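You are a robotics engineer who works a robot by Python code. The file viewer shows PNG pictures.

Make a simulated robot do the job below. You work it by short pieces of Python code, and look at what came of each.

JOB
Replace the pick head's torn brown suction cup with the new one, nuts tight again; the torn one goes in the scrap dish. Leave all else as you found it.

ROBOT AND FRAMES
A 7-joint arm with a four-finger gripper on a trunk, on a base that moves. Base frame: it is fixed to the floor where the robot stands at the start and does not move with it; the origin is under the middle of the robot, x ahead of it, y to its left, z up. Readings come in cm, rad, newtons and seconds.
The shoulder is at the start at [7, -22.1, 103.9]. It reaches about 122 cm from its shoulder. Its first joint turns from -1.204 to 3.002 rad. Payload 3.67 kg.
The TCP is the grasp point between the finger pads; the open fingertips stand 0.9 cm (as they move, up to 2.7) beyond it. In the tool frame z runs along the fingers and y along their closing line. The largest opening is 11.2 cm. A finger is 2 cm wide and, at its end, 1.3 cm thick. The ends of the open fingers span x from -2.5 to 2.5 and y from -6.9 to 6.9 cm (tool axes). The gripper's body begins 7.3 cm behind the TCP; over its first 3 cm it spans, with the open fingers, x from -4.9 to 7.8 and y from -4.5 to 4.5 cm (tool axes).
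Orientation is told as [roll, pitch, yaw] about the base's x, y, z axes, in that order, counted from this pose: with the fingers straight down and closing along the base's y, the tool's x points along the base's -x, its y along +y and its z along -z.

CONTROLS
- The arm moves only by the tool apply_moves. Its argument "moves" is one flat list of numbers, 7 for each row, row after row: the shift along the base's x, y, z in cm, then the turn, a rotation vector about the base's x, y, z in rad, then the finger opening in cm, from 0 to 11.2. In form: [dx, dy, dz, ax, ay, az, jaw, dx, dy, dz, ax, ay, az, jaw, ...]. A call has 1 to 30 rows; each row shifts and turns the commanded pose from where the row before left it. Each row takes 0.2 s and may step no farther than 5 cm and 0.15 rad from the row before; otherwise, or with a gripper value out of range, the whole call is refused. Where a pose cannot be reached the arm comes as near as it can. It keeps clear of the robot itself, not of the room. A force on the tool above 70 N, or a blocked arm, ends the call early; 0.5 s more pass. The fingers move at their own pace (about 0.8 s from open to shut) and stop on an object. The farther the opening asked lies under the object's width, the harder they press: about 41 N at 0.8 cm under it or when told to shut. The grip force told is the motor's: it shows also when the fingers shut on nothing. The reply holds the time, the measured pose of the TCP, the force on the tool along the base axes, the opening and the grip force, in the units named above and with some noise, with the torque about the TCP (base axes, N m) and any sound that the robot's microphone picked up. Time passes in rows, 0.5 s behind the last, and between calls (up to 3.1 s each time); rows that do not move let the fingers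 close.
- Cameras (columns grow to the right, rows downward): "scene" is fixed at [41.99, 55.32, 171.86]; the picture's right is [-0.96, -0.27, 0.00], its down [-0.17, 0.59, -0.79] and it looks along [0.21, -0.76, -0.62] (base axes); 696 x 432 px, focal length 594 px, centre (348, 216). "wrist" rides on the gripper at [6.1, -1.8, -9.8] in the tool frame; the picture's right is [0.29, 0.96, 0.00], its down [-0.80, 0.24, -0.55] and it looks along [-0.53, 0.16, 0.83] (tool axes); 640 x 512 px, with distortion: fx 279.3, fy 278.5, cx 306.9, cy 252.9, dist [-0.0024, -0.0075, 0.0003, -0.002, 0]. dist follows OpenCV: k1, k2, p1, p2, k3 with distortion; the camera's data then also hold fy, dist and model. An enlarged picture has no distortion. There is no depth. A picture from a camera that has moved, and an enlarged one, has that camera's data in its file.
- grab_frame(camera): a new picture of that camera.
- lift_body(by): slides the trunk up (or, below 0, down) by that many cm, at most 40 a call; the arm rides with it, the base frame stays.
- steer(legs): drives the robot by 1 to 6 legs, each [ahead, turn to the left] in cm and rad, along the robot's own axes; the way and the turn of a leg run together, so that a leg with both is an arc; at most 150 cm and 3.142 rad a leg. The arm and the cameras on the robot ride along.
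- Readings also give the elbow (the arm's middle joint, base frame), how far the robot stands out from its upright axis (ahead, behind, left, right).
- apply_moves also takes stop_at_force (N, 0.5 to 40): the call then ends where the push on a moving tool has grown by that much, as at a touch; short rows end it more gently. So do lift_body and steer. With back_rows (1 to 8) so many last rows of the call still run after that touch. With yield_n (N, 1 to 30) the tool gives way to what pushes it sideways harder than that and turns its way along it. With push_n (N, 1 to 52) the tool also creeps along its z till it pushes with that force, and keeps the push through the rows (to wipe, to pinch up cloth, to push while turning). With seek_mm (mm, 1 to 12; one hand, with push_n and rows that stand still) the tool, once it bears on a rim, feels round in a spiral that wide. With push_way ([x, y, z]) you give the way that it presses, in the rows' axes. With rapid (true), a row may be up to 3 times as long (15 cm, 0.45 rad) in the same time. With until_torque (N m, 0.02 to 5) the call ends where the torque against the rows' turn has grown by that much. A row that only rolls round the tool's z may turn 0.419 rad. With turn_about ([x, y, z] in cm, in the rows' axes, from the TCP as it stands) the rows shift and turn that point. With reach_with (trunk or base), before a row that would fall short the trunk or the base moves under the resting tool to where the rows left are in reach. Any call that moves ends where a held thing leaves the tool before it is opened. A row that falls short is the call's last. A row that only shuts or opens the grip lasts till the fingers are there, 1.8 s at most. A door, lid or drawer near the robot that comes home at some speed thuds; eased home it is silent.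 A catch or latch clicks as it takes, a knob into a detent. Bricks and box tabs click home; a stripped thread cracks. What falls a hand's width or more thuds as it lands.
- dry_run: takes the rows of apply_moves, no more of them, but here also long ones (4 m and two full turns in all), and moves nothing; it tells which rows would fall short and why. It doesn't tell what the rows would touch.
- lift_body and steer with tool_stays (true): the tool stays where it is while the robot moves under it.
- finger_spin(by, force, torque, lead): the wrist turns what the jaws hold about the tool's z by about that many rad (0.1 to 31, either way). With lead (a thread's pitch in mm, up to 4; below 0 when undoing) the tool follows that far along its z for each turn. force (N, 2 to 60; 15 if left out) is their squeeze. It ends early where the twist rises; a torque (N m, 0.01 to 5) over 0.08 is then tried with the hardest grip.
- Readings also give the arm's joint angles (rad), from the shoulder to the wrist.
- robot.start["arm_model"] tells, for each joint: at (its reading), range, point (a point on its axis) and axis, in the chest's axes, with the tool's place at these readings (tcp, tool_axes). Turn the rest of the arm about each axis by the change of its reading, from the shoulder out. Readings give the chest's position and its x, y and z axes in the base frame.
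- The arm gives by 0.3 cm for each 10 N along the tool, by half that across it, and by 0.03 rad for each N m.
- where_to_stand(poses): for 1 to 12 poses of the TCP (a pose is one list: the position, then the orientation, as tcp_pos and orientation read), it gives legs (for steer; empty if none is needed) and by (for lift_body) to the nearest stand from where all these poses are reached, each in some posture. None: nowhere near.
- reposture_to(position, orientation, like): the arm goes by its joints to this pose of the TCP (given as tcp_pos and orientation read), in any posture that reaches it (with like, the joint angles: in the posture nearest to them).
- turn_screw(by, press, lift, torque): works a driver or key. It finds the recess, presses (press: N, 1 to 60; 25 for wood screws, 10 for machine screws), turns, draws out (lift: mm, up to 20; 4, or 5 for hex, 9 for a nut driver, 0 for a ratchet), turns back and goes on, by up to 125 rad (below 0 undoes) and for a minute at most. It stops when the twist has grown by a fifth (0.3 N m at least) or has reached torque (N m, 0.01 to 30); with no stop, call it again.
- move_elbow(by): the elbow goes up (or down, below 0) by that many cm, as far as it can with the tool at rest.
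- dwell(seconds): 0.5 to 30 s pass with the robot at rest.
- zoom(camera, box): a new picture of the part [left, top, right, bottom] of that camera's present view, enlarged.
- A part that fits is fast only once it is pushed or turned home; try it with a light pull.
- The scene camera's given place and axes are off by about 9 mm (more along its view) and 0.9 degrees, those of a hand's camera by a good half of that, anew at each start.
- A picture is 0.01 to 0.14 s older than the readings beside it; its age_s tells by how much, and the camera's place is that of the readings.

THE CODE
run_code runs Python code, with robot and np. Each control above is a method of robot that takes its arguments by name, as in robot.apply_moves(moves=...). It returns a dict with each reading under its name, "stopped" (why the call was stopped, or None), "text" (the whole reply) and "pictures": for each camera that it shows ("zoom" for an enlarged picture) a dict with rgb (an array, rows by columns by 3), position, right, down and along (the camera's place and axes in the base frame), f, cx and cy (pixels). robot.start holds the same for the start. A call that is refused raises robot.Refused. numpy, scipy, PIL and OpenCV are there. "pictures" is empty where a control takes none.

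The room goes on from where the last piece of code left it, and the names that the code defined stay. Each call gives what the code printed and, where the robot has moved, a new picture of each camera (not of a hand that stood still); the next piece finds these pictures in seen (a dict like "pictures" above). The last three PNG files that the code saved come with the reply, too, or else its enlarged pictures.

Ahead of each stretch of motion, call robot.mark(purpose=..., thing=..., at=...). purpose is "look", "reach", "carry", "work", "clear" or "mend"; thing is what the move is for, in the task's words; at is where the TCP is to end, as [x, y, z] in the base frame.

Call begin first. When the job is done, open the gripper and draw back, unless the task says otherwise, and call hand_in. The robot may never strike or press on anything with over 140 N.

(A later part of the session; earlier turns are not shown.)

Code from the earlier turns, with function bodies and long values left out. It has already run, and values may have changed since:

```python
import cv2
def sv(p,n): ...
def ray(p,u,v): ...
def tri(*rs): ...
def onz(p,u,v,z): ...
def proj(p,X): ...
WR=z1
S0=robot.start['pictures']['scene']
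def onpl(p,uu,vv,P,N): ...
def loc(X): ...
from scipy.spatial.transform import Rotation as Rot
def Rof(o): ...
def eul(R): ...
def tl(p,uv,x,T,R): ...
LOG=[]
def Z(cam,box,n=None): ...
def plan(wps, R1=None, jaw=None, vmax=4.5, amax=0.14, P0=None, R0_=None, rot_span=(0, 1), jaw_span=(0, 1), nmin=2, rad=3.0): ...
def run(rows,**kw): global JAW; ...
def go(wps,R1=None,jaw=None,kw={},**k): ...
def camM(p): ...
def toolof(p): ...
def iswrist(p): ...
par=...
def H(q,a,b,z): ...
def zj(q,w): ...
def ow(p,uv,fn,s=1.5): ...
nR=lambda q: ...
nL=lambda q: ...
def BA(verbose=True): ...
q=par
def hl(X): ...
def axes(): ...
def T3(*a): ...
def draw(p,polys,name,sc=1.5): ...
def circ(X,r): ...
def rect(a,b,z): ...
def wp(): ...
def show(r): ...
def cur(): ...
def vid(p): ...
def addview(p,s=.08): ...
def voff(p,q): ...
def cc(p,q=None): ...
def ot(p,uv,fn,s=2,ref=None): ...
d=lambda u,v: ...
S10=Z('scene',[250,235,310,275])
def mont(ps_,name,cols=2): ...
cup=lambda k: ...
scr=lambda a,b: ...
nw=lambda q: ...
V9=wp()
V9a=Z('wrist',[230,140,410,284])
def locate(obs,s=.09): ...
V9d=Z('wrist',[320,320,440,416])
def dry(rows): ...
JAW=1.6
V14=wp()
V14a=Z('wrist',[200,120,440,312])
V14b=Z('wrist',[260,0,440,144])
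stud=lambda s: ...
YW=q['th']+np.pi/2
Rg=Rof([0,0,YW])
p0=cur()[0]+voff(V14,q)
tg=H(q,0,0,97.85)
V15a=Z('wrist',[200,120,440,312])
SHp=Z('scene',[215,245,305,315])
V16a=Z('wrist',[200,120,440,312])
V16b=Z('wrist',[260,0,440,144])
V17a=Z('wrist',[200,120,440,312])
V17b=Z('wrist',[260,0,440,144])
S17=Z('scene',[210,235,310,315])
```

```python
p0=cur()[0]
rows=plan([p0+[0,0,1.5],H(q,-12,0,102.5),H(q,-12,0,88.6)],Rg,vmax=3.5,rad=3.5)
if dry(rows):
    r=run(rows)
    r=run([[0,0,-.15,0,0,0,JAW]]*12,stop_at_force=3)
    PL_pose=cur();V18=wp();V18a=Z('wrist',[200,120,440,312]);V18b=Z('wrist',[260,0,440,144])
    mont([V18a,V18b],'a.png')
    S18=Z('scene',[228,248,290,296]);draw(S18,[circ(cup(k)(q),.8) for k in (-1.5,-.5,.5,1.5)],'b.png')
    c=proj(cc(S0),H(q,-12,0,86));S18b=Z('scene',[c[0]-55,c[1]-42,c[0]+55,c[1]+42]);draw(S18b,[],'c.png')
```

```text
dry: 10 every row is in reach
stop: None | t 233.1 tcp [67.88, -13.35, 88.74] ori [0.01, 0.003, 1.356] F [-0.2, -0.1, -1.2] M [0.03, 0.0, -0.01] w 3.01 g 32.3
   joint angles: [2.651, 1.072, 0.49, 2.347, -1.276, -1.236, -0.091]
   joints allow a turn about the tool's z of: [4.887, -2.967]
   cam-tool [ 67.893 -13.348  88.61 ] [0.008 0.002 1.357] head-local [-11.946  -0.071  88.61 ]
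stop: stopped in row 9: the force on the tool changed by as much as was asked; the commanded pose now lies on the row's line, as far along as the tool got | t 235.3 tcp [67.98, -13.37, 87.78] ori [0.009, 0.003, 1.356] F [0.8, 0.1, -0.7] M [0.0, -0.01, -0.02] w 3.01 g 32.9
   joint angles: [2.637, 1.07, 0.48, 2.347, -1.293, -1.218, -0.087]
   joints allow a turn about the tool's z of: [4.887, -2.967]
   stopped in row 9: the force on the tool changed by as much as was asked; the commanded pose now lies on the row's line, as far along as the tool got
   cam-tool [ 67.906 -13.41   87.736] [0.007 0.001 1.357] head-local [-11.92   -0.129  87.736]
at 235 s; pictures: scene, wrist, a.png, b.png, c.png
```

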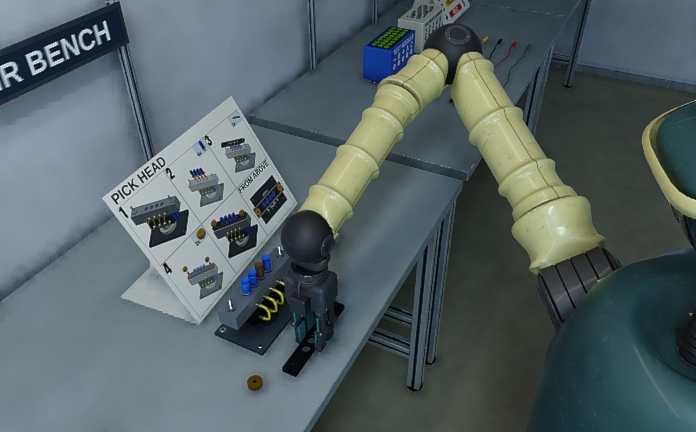

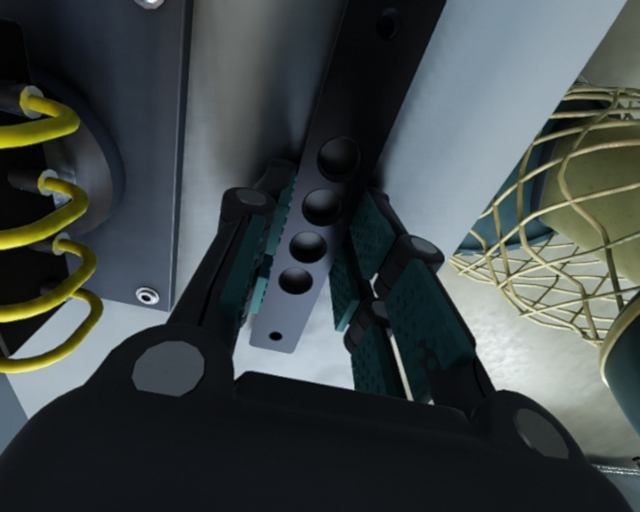

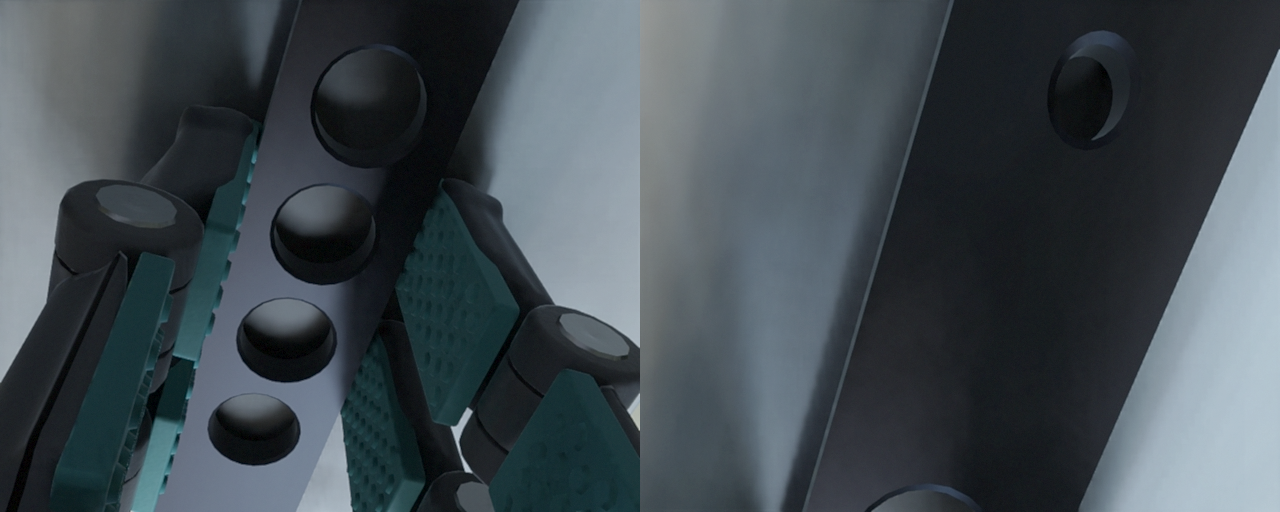

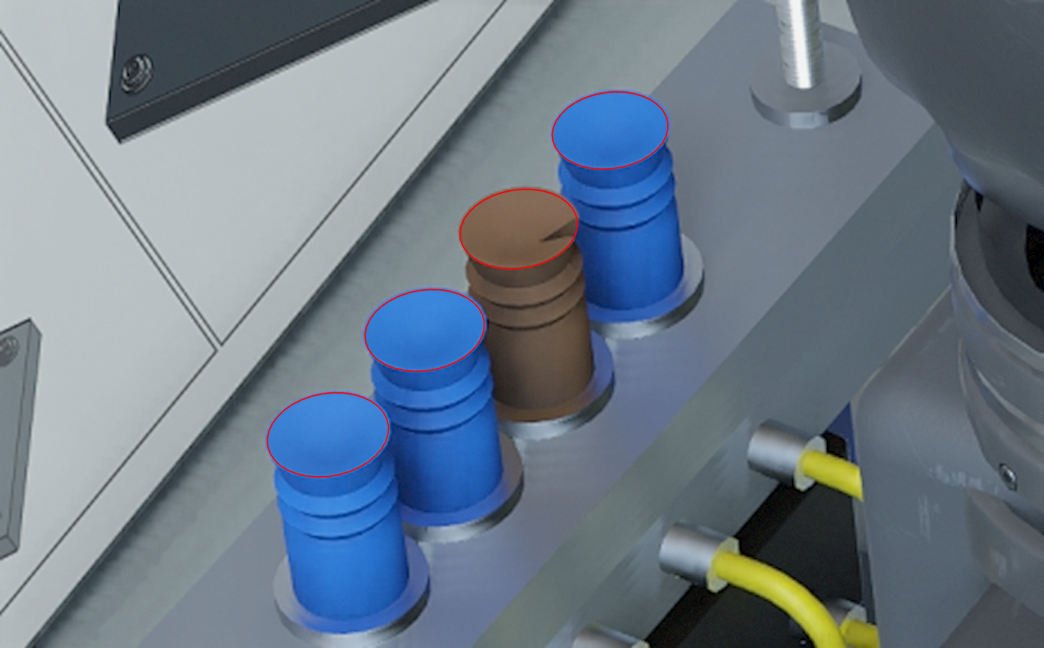

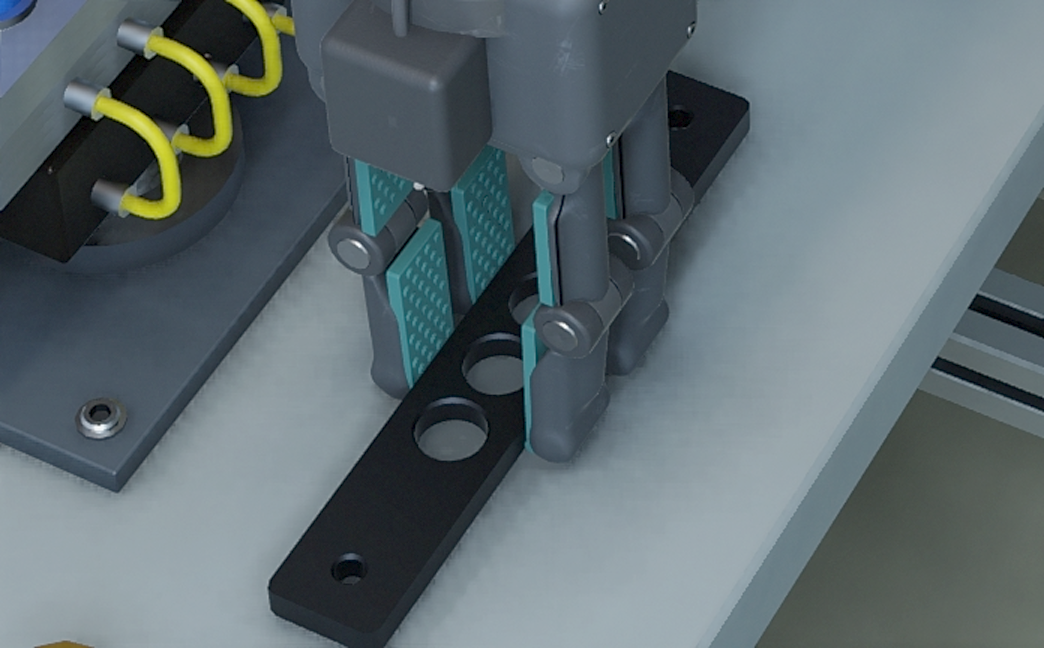

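```python
AL=0.68;Rt=Rg@Rot.from_rotvec([0,-AL,0]).as_matrix();G=np.array([1.41,0,1.57])
tgc=cup(-.5)(q)-Rt@G;print(hl(tgc),LOG[-1]['elbow'])
p0=cur()[0]
robot.mark(purpose='clear',thing='keeper plate, on the bench',at=list(p0+[0,0,2]))
run([[0,0,0,0,0,0,4.2],[0,0,.5,0,0,0,4.2],[0,0,1.5,0,0,0,4.2]])
V19=wp();V19a=Z('wrist',[200,120,440,312]);V19b=Z('wrist',[260,0,440,144])
rows=plan([H(q,-12,0,101.5),H(q,-3,-1,105.5),tgc+[0,0,2.8]],Rt,3.0,rad=4,rot_span=(.25,.95),jaw_span=(.2,.6))
if dry(rows):
    robot.mark(purpose='reach',thing='torn brown suction cup',at=list(tgc))
    r=run(rows);print(r['elbow'])
    V20=wp();V20a=Z('wrist',[220,110,420,270]);V20b=Z('wrist',[280,0,460,144])
    Tt,Rr=cur()
    draw(V20a,[circ(cup(k)(q),.8) for k in (-1.5,-.5,.5,1.5)]+[circ(stud(1)(q),.2)],'a.png')
    S20=Z('scene',[220,230,310,298]);draw(S20,[],'b.png')
```

```text
[ 0.    -1.016 99.885] [51.57, -55.44, 125.77]
stop: None | t 236.6 tcp [67.97, -13.44, 89.84] ori [0.009, 0.001, 1.357] F [-0.2, 0.7, 0.8] M [-0.03, 0.02, 0.02] w 4.18 g 0.1
   joint angles: [2.674, 1.068, 0.489, 2.342, -1.255, -1.244, -0.101]
   joints allow a turn about the tool's z of: [4.887, -2.967]
   cam-tool [ 67.936 -13.372  89.625] [0.009 0.002 1.358] head-local [-11.899  -0.086  89.625]
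dry: 9 every row is in reach
stop: None | t 238.9 tcp [79.53, -16.79, 102.99] ori [-0.006, -0.683, 1.359] F [-0.8, -0.5, 0.4] M [0.01, 0.0, 0.02] w 3.1 g 0.1
   joint angles: [2.587, 1.471, 0.843, 2.08, -1.049, -1.161, -0.492]
   joints allow a turn about the tool's z of: [3.491, -2.443]
   cam-tool [ 79.281 -16.658 102.873] [-0.005 -0.683  1.361] head-local [ -0.117  -0.918 102.873]
[44.42, -64.66, 109.55]
at 239 s; pictures: scene, wrist, a.png, b.png
```

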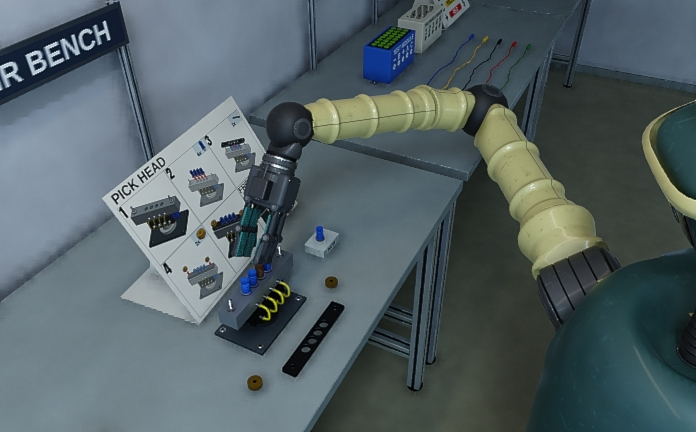

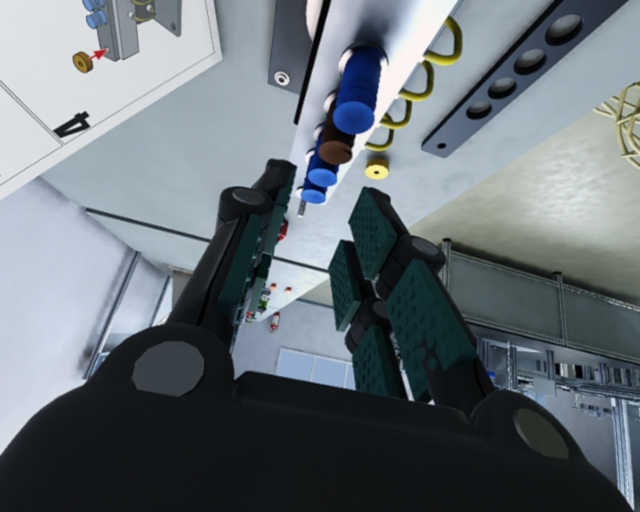

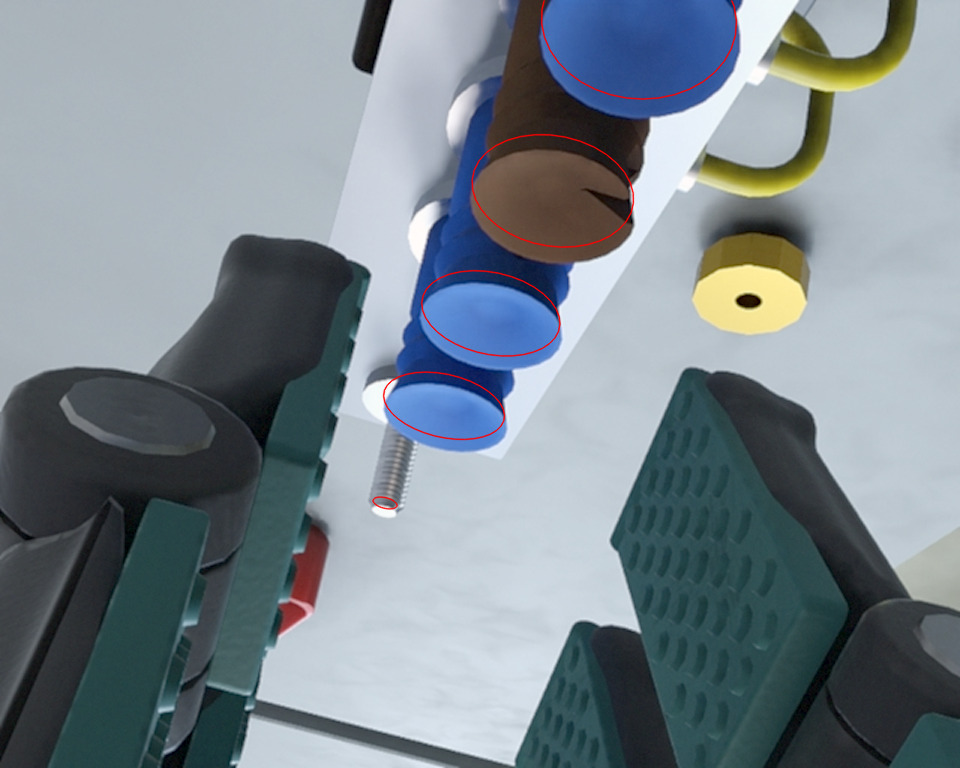

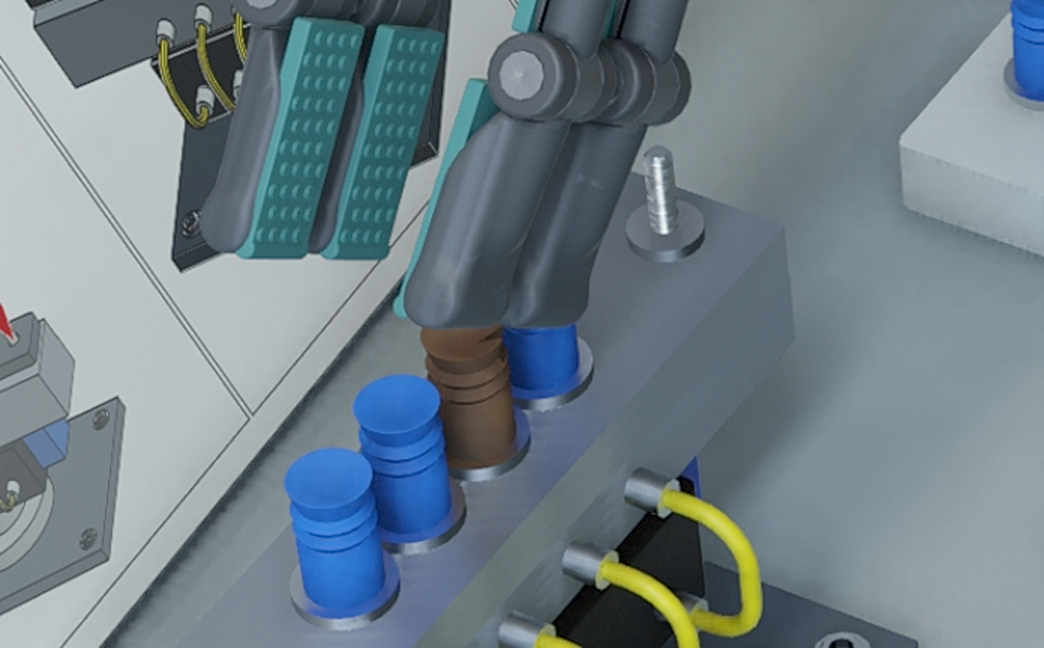

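```python
addview(V20,.1)
ow(V20a,d(553,206),cup(-.5));ow(V20a,d(491,325),cup(.5));ow(V20a,d(385,511),stud(1));ow(V20,(282,79),scr(1,1),.7)
ot(S20,d(521,75),lambda q:(-q['xj'],(1.55+q['dj']),zj(q,3.1)),2,V20)
BA(False);print({k:round(par[k],3) for k in ['w0','w1','w2','w3','cx','cy','th','zc','zn','nx','ny','nz']},voff(V20,q))
p0=cur()[0]+voff(V20,q);print(hl(p0))
tgc=cup(-.5)(q)-Rt@G
r=go([tgc+[0,0,1.8],tgc],Rt,2.8,P0=p0,vmax=1.0,rad=.8)
V21=wp();V21a=Z('wrist',[235,90,435,250]);Tt,Rr=cur()
draw(V21a,[circ(Tt+Rr@G,.8)],'a.png')
S21=Z('scene',[220,230,310,298]);draw(S21,[],'b.png')
```

```text
{'w0': np.float64(-0.347), 'w1': np.float64(-0.074), 'w2': np.float64(-0.011), 'w3': np.float64(0.004), 'cx': np.float64(79.583), 'cy': np.float64(-15.783), 'th': np.float64(-0.211), 'zc': np.float64(97.792), 'zn': np.float64(97.301), 'nx': np.float64(74.897), 'ny': np.float64(-39.382), 'nz': np.float64(89.673)} [ 0.034 -0.017 -0.107]
[ -0.075  -0.928 102.766]
stop: None | t 240.2 tcp [79.43, -16.78, 100.01] ori [-0.002, -0.683, 1.36] F [0.9, 0.1, 0.3] M [0.02, 0.02, -0.01] w 2.82 g 0.1
   joint angles: [2.562, 1.491, 0.817, 2.096, -1.077, -1.127, -0.508]
   joints allow a turn about the tool's z of: [3.491, -2.443]
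   cam-tool [ 79.384 -16.763  99.795] [-0.004 -0.684  1.361] head-local [ 0.011 -1.    99.795]
at 240 s; pictures: scene, wrist, a.png, b.png
```

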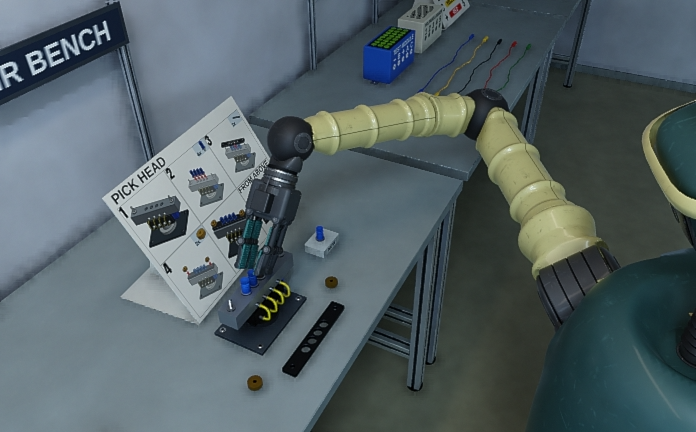

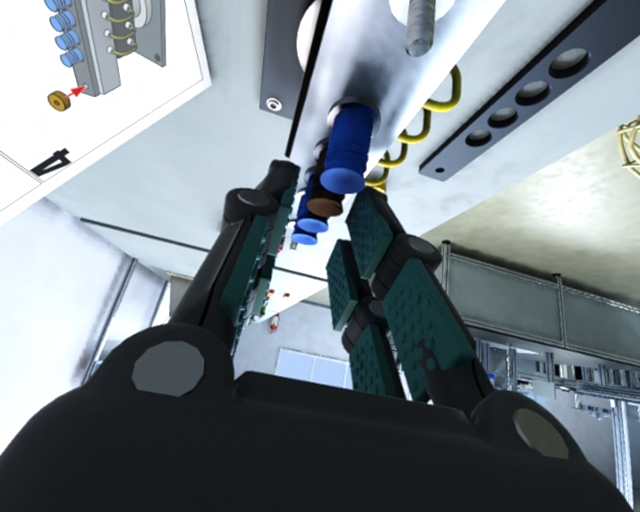

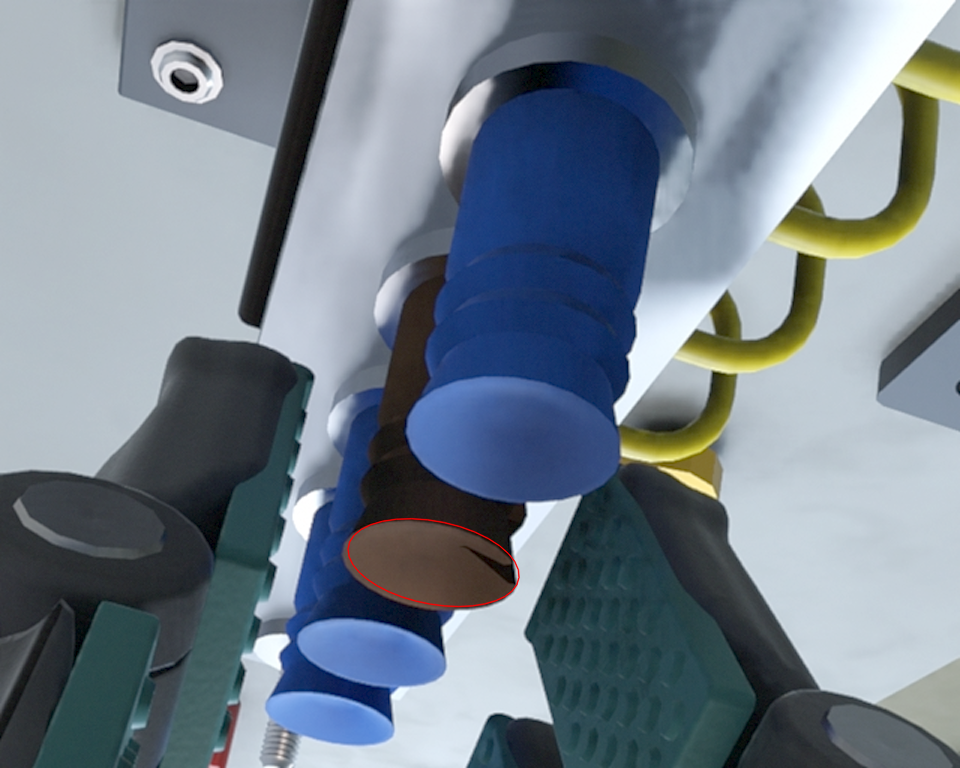

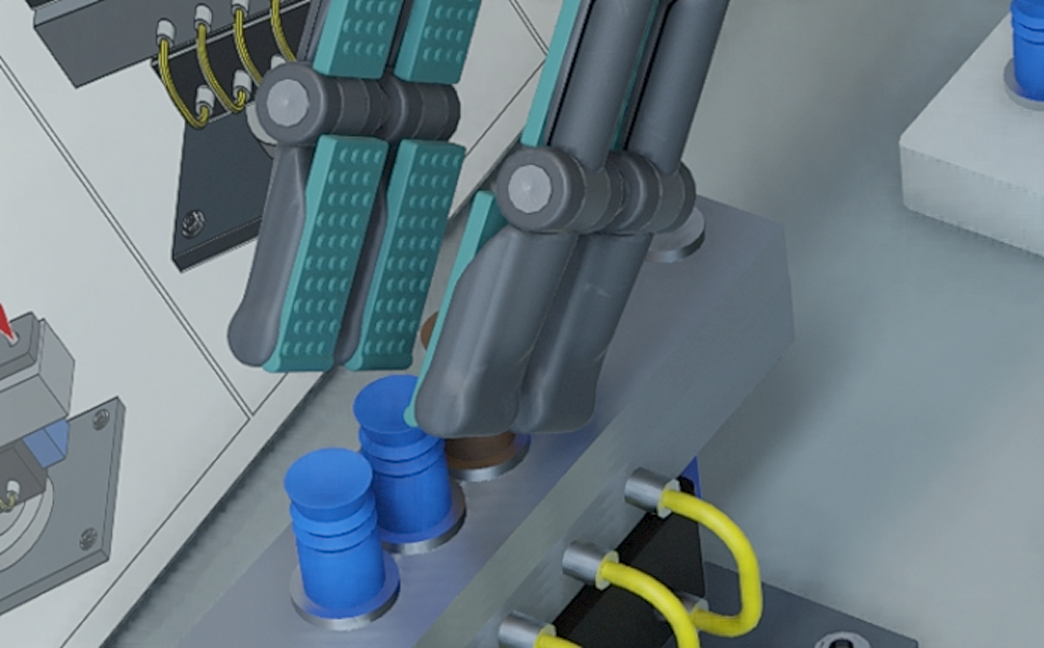

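```python
r=run([[0,0,0,0,0,0,1.0]])
V22=wp();V22a=Z('wrist',[235,90,435,250]);S22=Z('scene',[220,230,310,298]);CUP_grip=cur()
robot.mark(purpose='work',thing='torn brown suction cup: pull it out',at=list(tgc+[0,0,2.4]))
r=run([[0,0,.2,0,0,0,JAW]]*3+[[0,0,.45,0,0,0,JAW]]*4,stop_at_force=20)
V23=wp();V23a=Z('wrist',[235,90,435,250]);S23=Z('scene',[220,230,310,298])
mont([V22a,V23a],'a.png');draw(S23,[],'b.png')
```

```text
stop: None | t 240.8 tcp [79.4, -16.83, 99.99] ori [0.003, -0.678, 1.357] F [0.0, 0.5, 0.4] M [0.04, -0.04, -0.01] w 1.62 g 19.8
   mean force: [0.33, -0.4, -0.03]
   joint angles: [2.562, 1.487, 0.815, 2.096, -1.075, -1.134, -0.504]
   joints allow a turn about the tool's z of: [3.491, -2.443]
   cam-tool [ 79.452 -16.714  99.805] [ 0.002 -0.678  1.357] head-local [ 0.067 -0.937 99.805]
stop: None | t 242.5 tcp [79.46, -16.88, 102.33] ori [0.003, -0.678, 1.357] F [0.1, -0.7, -0.9] M [-0.03, 0.0, -0.01] w 1.62 g 24.3
   joint angles: [2.587, 1.471, 0.833, 2.082, -1.049, -1.161, -0.492]
   joints allow a turn about the tool's z of: [3.491, -2.443]
   cam-tool [ 79.295 -16.725 102.232] [ 0.002 -0.678  1.357] head-local [ -0.085  -0.981 102.232]
at 243 s; pictures: scene, wrist, a.png, b.png
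```

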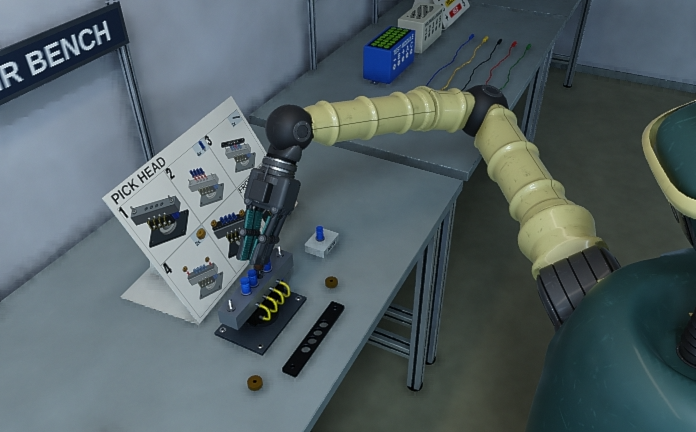

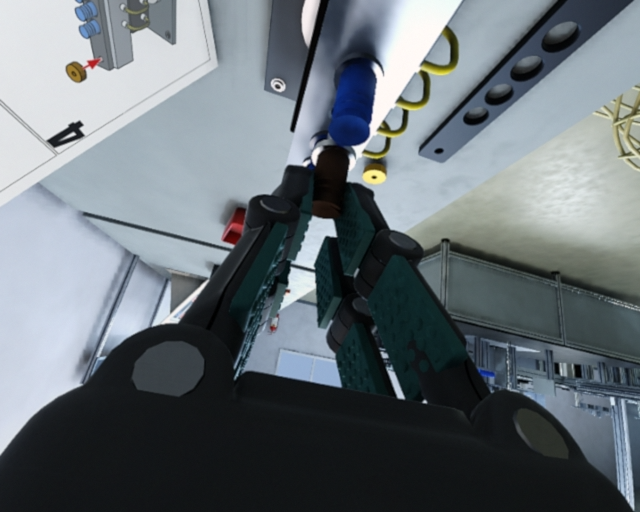

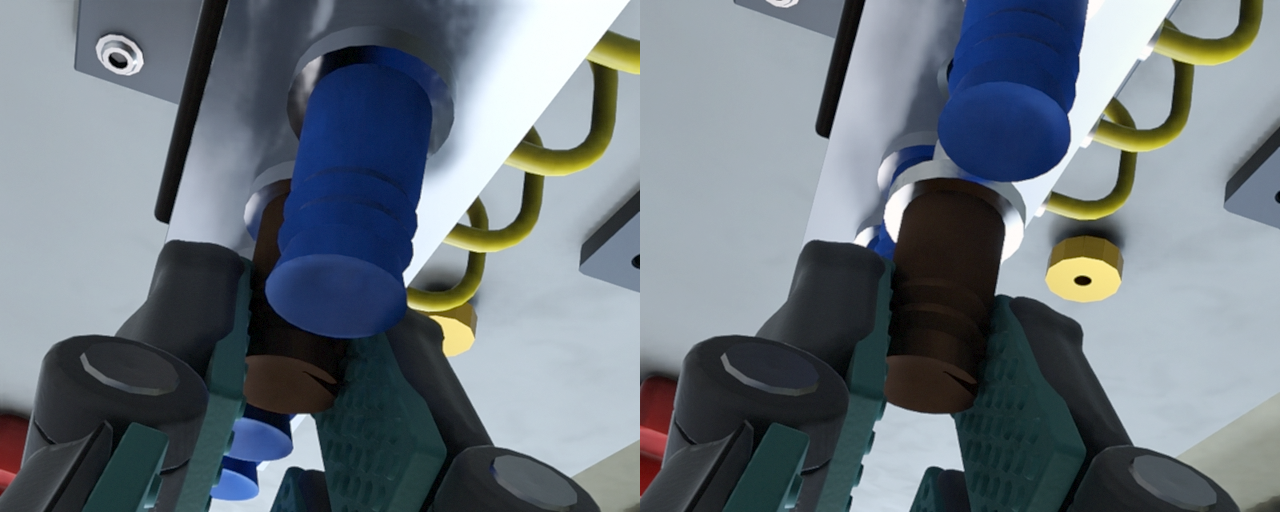

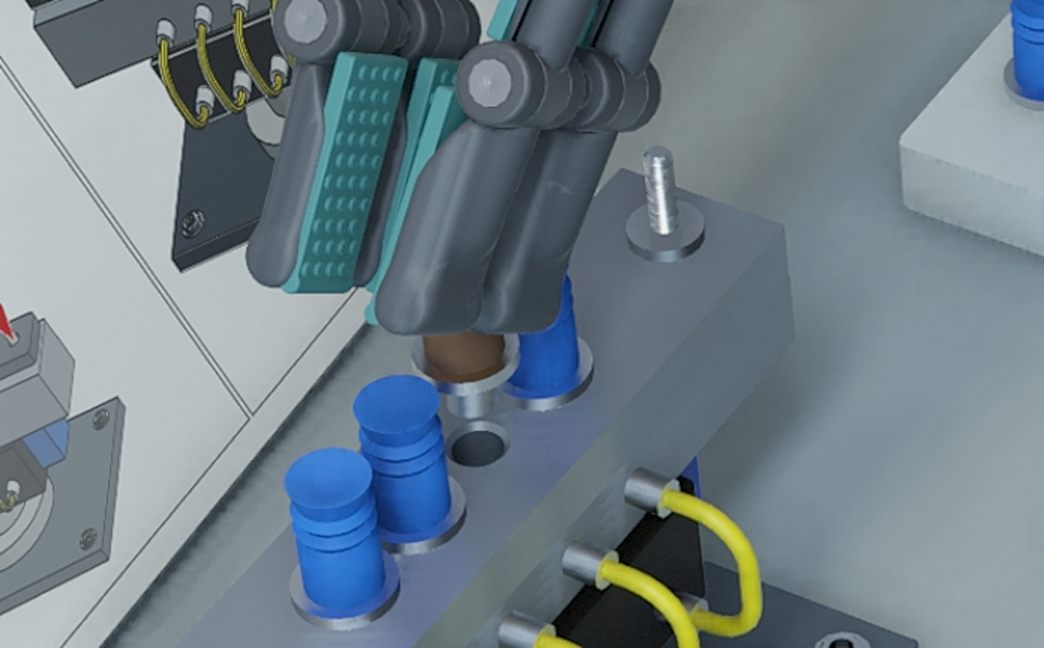

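```python
V23d=Z('wrist',[190,185,296,270]);S23h=Z('scene',[235,250,295,290])
mont([WR,V9d,V23d,V23d],'a.png');draw(S23h,[circ(H(q,0,-.5*q['cp'],94.75),.5),circ(H(q,0,-.5*q['cp'],95.75),.45),circ(H(q,0,-.5*q['cp'],97.45),1.0)],'b.png')
```

```text
at 243 s; pictures: a.png, b.png
```

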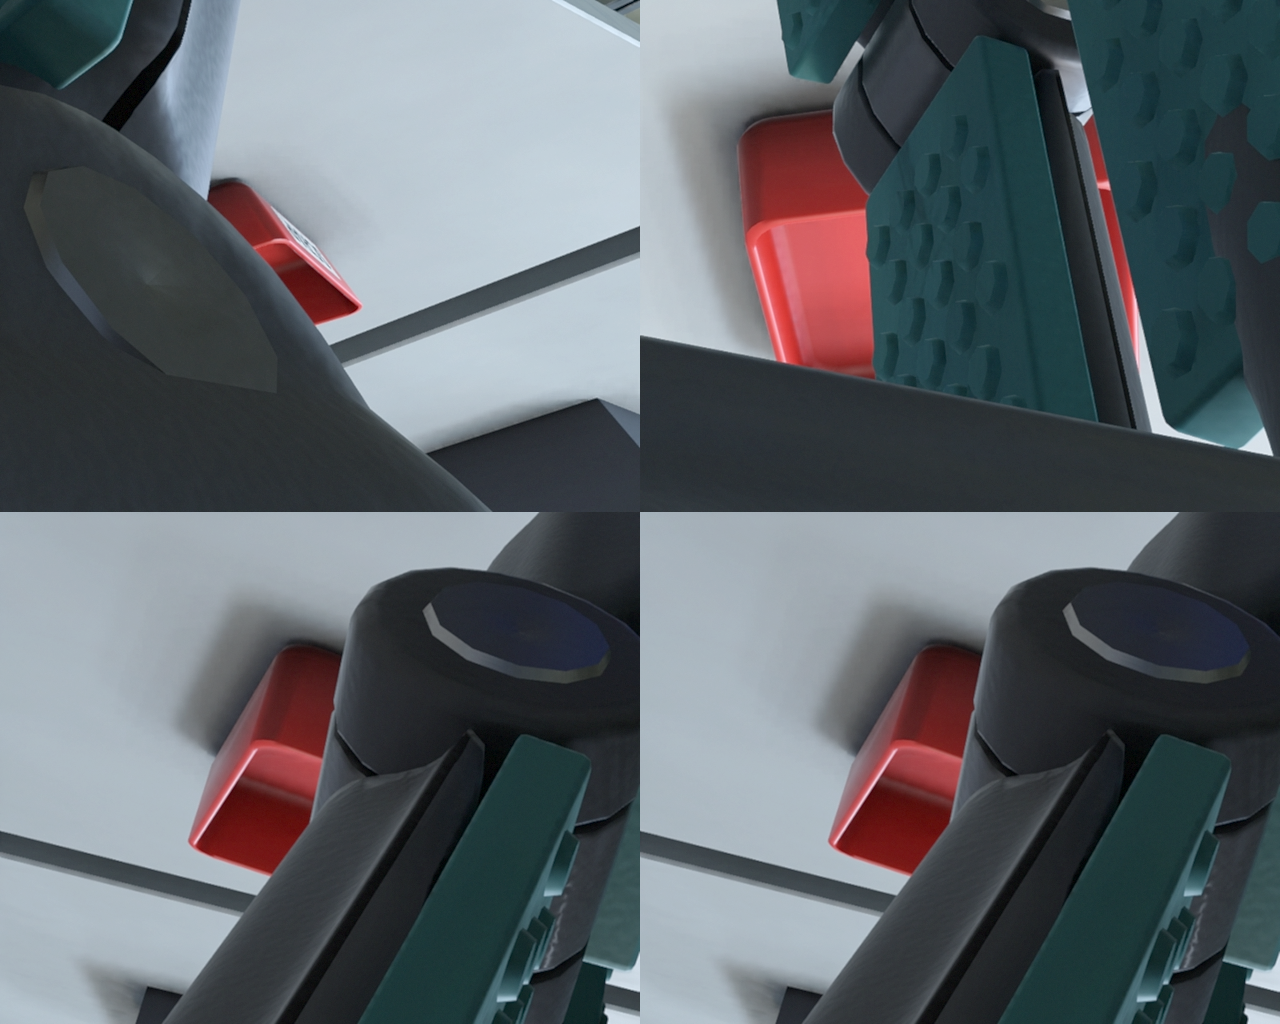

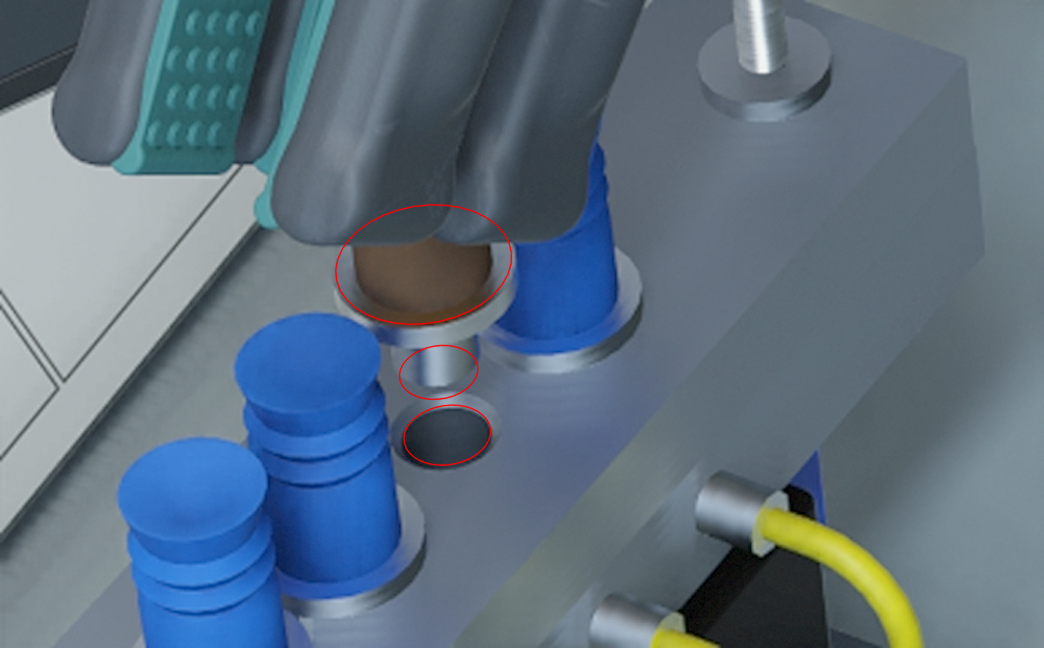

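```python
x,e=tri(ray(cc(V9d),112,232),ray(cc(V23d),256,230));print(x,e,hl(x));zr=x[2]
print(tri(ray(cc(V9d),105,125),ray(cc(V23d),285,135)))
cs=[x,onz(cc(V23d),188,335,zr),onz(cc(WR),287,240,zr),onz(cc(WR),362,308,zr)]
print([hl(c_) for c_ in cs],hl(onz(cc(V9d),470,188,zr)),hl(onz(cc(V9d),499,350,zr)))
DC=np.mean(cs,0);print(DC,hl(DC))
```

```text
[94.995 16.495 88.395] [0.10851343546988036, 0.10851343546986783] [ 8.3   34.793 88.395]
(array([94.786, 16.138, 85.406]), [0.2078189047602488, 0.20781890476023113])
[array([ 8.3  , 34.793, 88.395]), array([11.195, 46.853, 88.395]), array([-1.262, 36.975, 88.395]), array([ 1.561, 48.616, 88.395])] [-0.689 36.72  88.395] [ 0.412 44.062 88.395]
[93.19  24.058 88.395] [ 4.948 41.809 88.395]
at 243 s; pictures: none, as the robot has not moved
```

```python
p0=cur()[0];tgd=np.array([93.2,23.6,89.9])-Rt@G
rows=np.r_[[[0,0,.6,0,0,0,JAW],[0,0,1.4,0,0,0,JAW]],plan([p0+[0,0,5],tgd+[-2,-6,13],tgd+[0,0,4.5]],Rt,P0=p0+[0,0,2],vmax=4.5,rad=5)]
if dry(np.r_[rows,[[0,0,-4.5,0,0,0,JAW]]]):
    robot.mark(purpose='carry',thing='torn brown suction cup to the scrap dish',at=list(tgd))
    r=run(rows);print(r['elbow'])
    V24=wp();V24a=Z('wrist',[200,20,480,244]);draw(V24a,[[cs[0],cs[1],cs[3],cs[2]],circ(np.r_[(cur()[0]+Rt@G)[:2],85.2],1)],'a.png')
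    S24=Z('scene',[228,248,290,296]);draw(S24,[],'b.png')
```

```text
dry: 17 every row is in reach
stop: None | t 246.3 tcp [93.44, 23.54, 96.59] ori [-0.002, -0.678, 1.362] F [0.6, 0.3, -0.5] M [-0.03, -0.01, 0.01] w 1.62 g 24.5
   joint angles: [2.136, 0.585, 0.941, 1.651, -0.881, -0.618, -0.354]
   joints allow a turn about the tool's z of: [4.712, -2.793]
   cam-tool [93.267 23.629 96.617] [-0.003 -0.676  1.363] head-local [ 5.114 41.406 96.617]
[68.48, -31.02, 126.43]
at 246 s; pictures: scene, wrist, a.png, b.png
```

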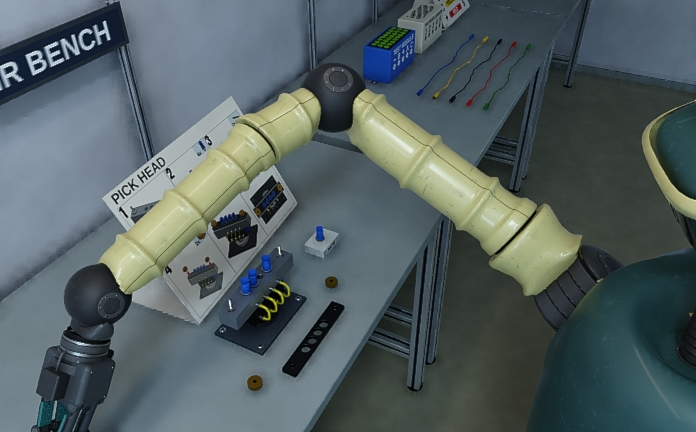

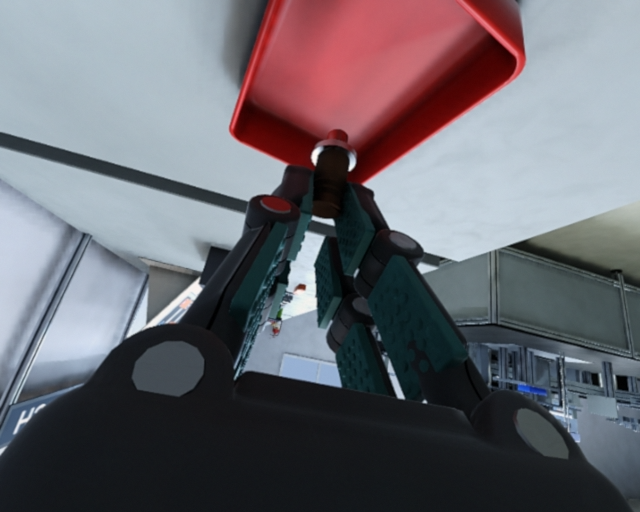

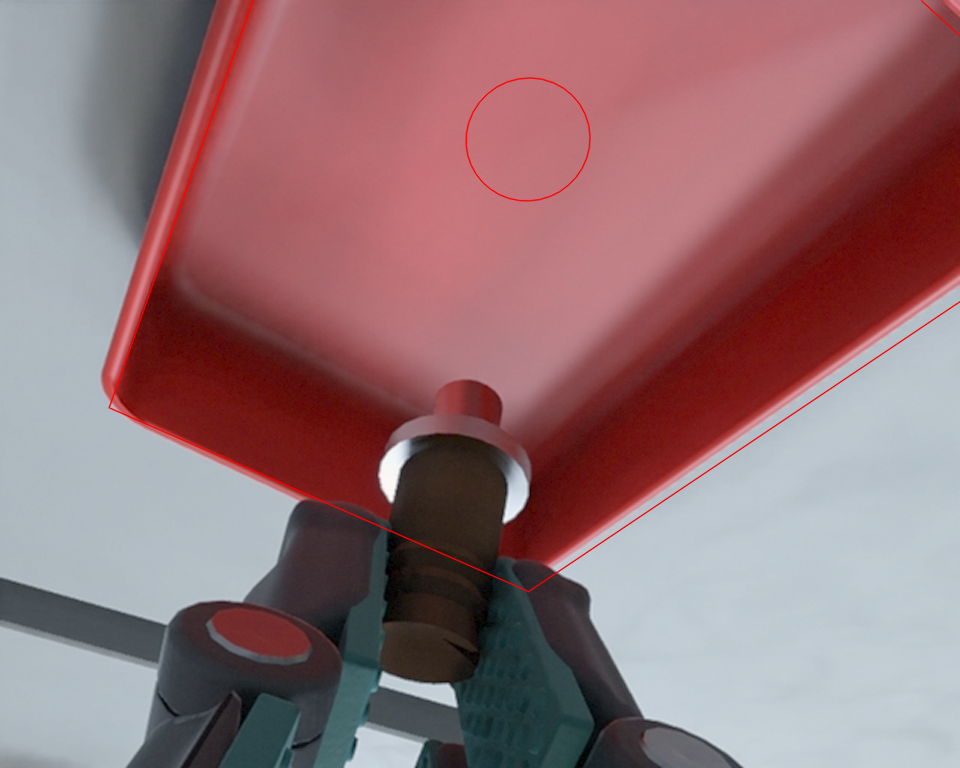

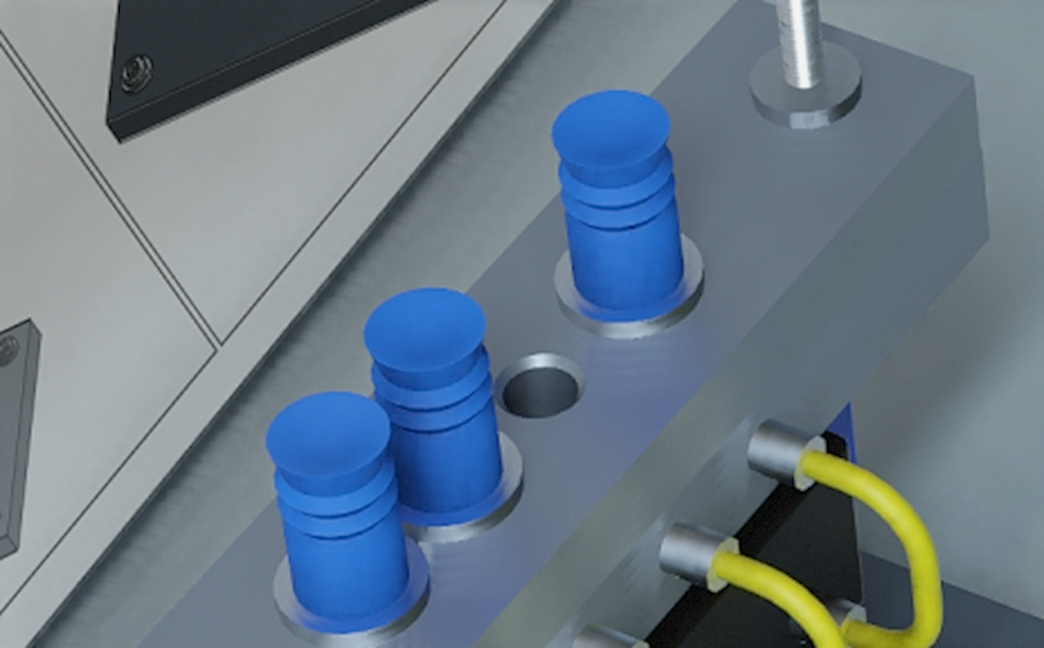

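```python
cw=cc(WR);a_,b_=cs[2],cs[3]
src=np.float32([proj(cw,b_),proj(cw,a_),proj(cw,a_-[0,0,3.4]),proj(cw,b_-[0,0,3.4])])
sv(cv2.warpPerspective(WR['rgb'],cv2.getPerspectiveTransform(src,np.float32([[0,0],[600,0],[600,180],[0,180]])),(600,180),flags=cv2.INTER_CUBIC),'b.png')
V24b=Z('wrist',[235,90,435,250])
r=run([[0,0,-.9,0,0,0,JAW]]+[[0,0,-1.4,0,0,0,JAW]]*2+[[0,0,-.5,0,0,0,JAW]]+[[0,0,-.2,0,0,0,JAW]]*7,stop_at_force=3)
V25=wp();draw(V25,[],'a.png')
```

```text
stop: stopped in row 11: the force on the tool changed by as much as was asked; the commanded pose now lies on the row's line, as far along as the tool got | t 249.9 tcp [93.47, 23.58, 91.46] ori [-0.002, -0.678, 1.36] F [0.2, -0.9, 1.5] M [-0.05, 0.02, -0.03] w 1.62 g 24.6
   joint angles: [2.084, 0.581, 0.916, 1.663, -0.922, -0.553, -0.353]
   joints allow a turn about the tool's z of: [4.887, -2.793]
   stopped in row 11: the force on the tool changed by as much as was asked; the commanded pose now lies on the row's line, as far along as the tool got
   cam-tool [93.428 23.505 91.419] [-0.004 -0.678  1.363] head-local [ 5.297 41.318 91.419]
at 250 s; pictures: scene, wrist, b.png, a.png
```

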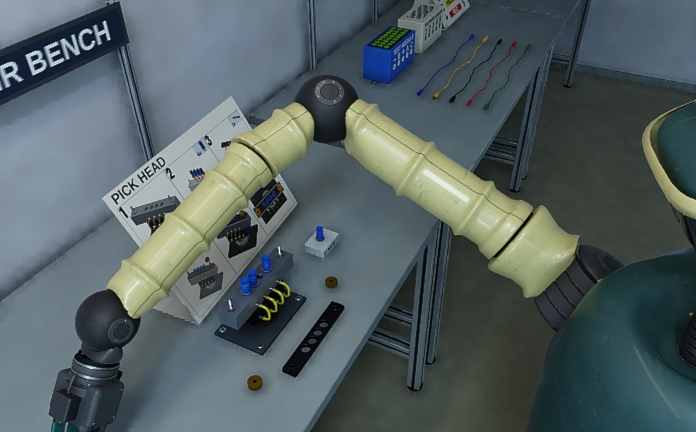

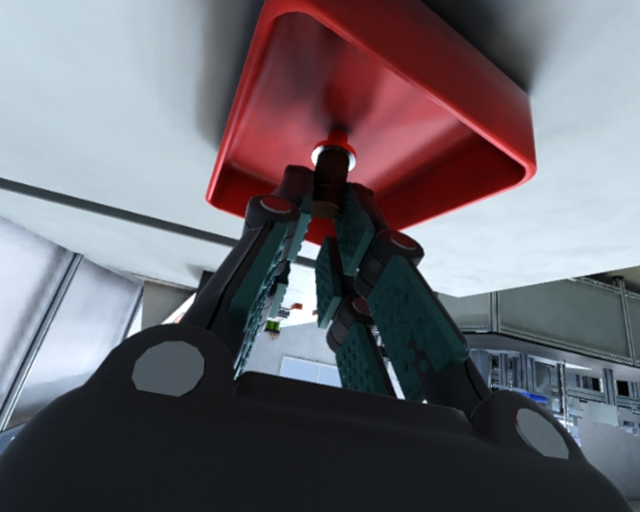

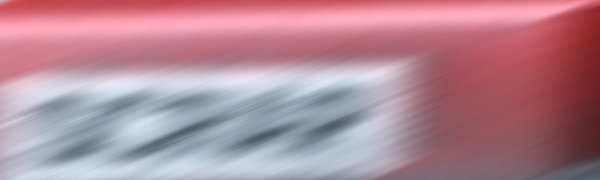

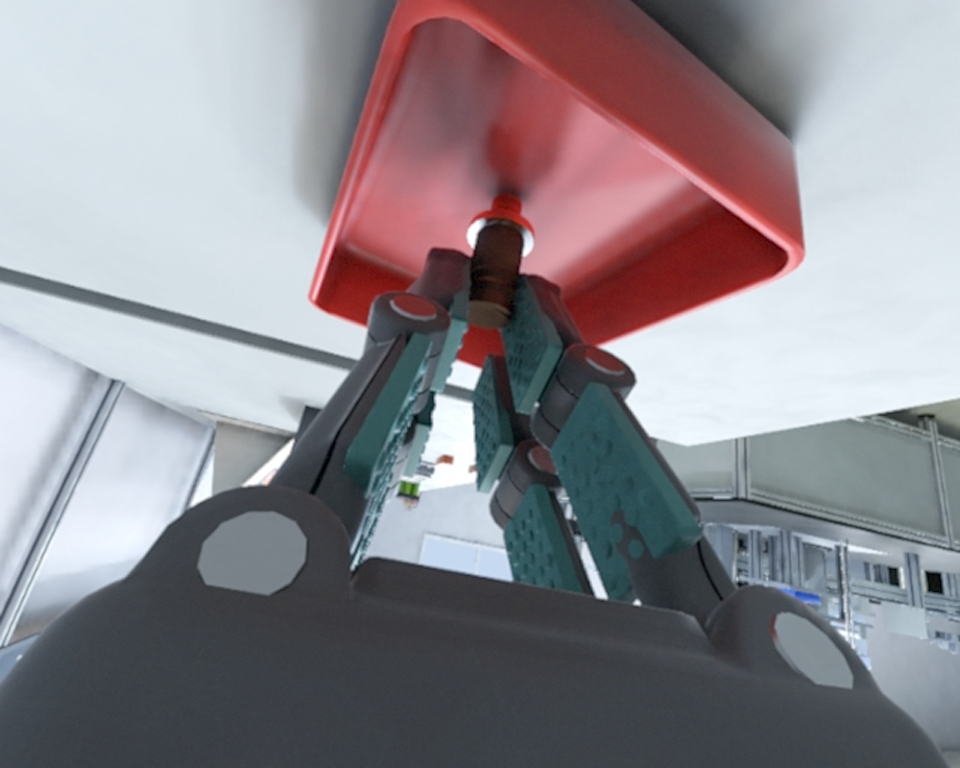

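```python
p0=cur()[0]
robot.mark(purpose='clear',thing='torn cup, in the scrap dish',at=list(p0+[0,0,4]))
run([[0,0,0,0,0,0,3.4],[0,0,.6,0,0,0,3.4],[0,0,1.5,0,0,0,3.4],[0,0,2,0,0,0,3.4]])
V26=wp();draw(V26,[],'c.png',1)
tgn=nw(q)-Rt@G
rows=plan([p0+[-1,-3,15],H(q,0,-19,106),tgn+[0,0,7],tgn+[0,0,3]],Rt,3.0,rad=6,vmax=4.8)
if dry(rows):
    robot.mark(purpose='reach',thing='new suction cup',at=list(tgn))
    r=run(rows);print(r['elbow'])
    V27=wp();V27a=Z('wrist',[260,40,460,200]);draw(V27a,[circ(nw(q),.8),circ(nw(q)-[0,0,2.8],1.0)],'a.png')
    S27=Z('scene',[275,190,375,262]);draw(S27,[circ(nw(q),.8),circ(nw(q)-[0,0,2.8],1.0)],'b.png')
```

```text
stop: None | t 251.4 tcp [93.44, 23.55, 95.57] ori [-0.001, -0.676, 1.359] F [0.0, 0.4, -0.5] M [0.0, 0.02, 0.01] w 3.37 g 0.1
   joint angles: [2.126, 0.583, 0.934, 1.653, -0.887, -0.604, -0.358]
   joints allow a turn about the tool's z of: [4.887, -2.793]
   cam-tool [93.311 23.582 95.404] [-0.002 -0.677  1.363] head-local [ 5.167 41.369 95.404]
dry: 21 every row is in reach
stop: None | t 256.1 tcp [74.99, -39.31, 94.98] ori [0.004, -0.684, 1.353] F [-1.0, 0.1, -1.0] M [-0.02, 0.0, -0.02] w 3.09 g 0.0
   joint angles: [2.566, 1.925, 1.016, 2.004, -1.171, -1.599, -0.775]
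   joints allow a turn about the tool's z of: [3.84, -2.269]
   cam-tool [ 74.766 -39.104  94.882] [ 0.005 -0.683  1.354] head-local [  0.18  -23.813  94.882]
[31.88, -67.37, 90.4]
at 256 s; pictures: scene, wrist, c.png, a.png, b.png
```

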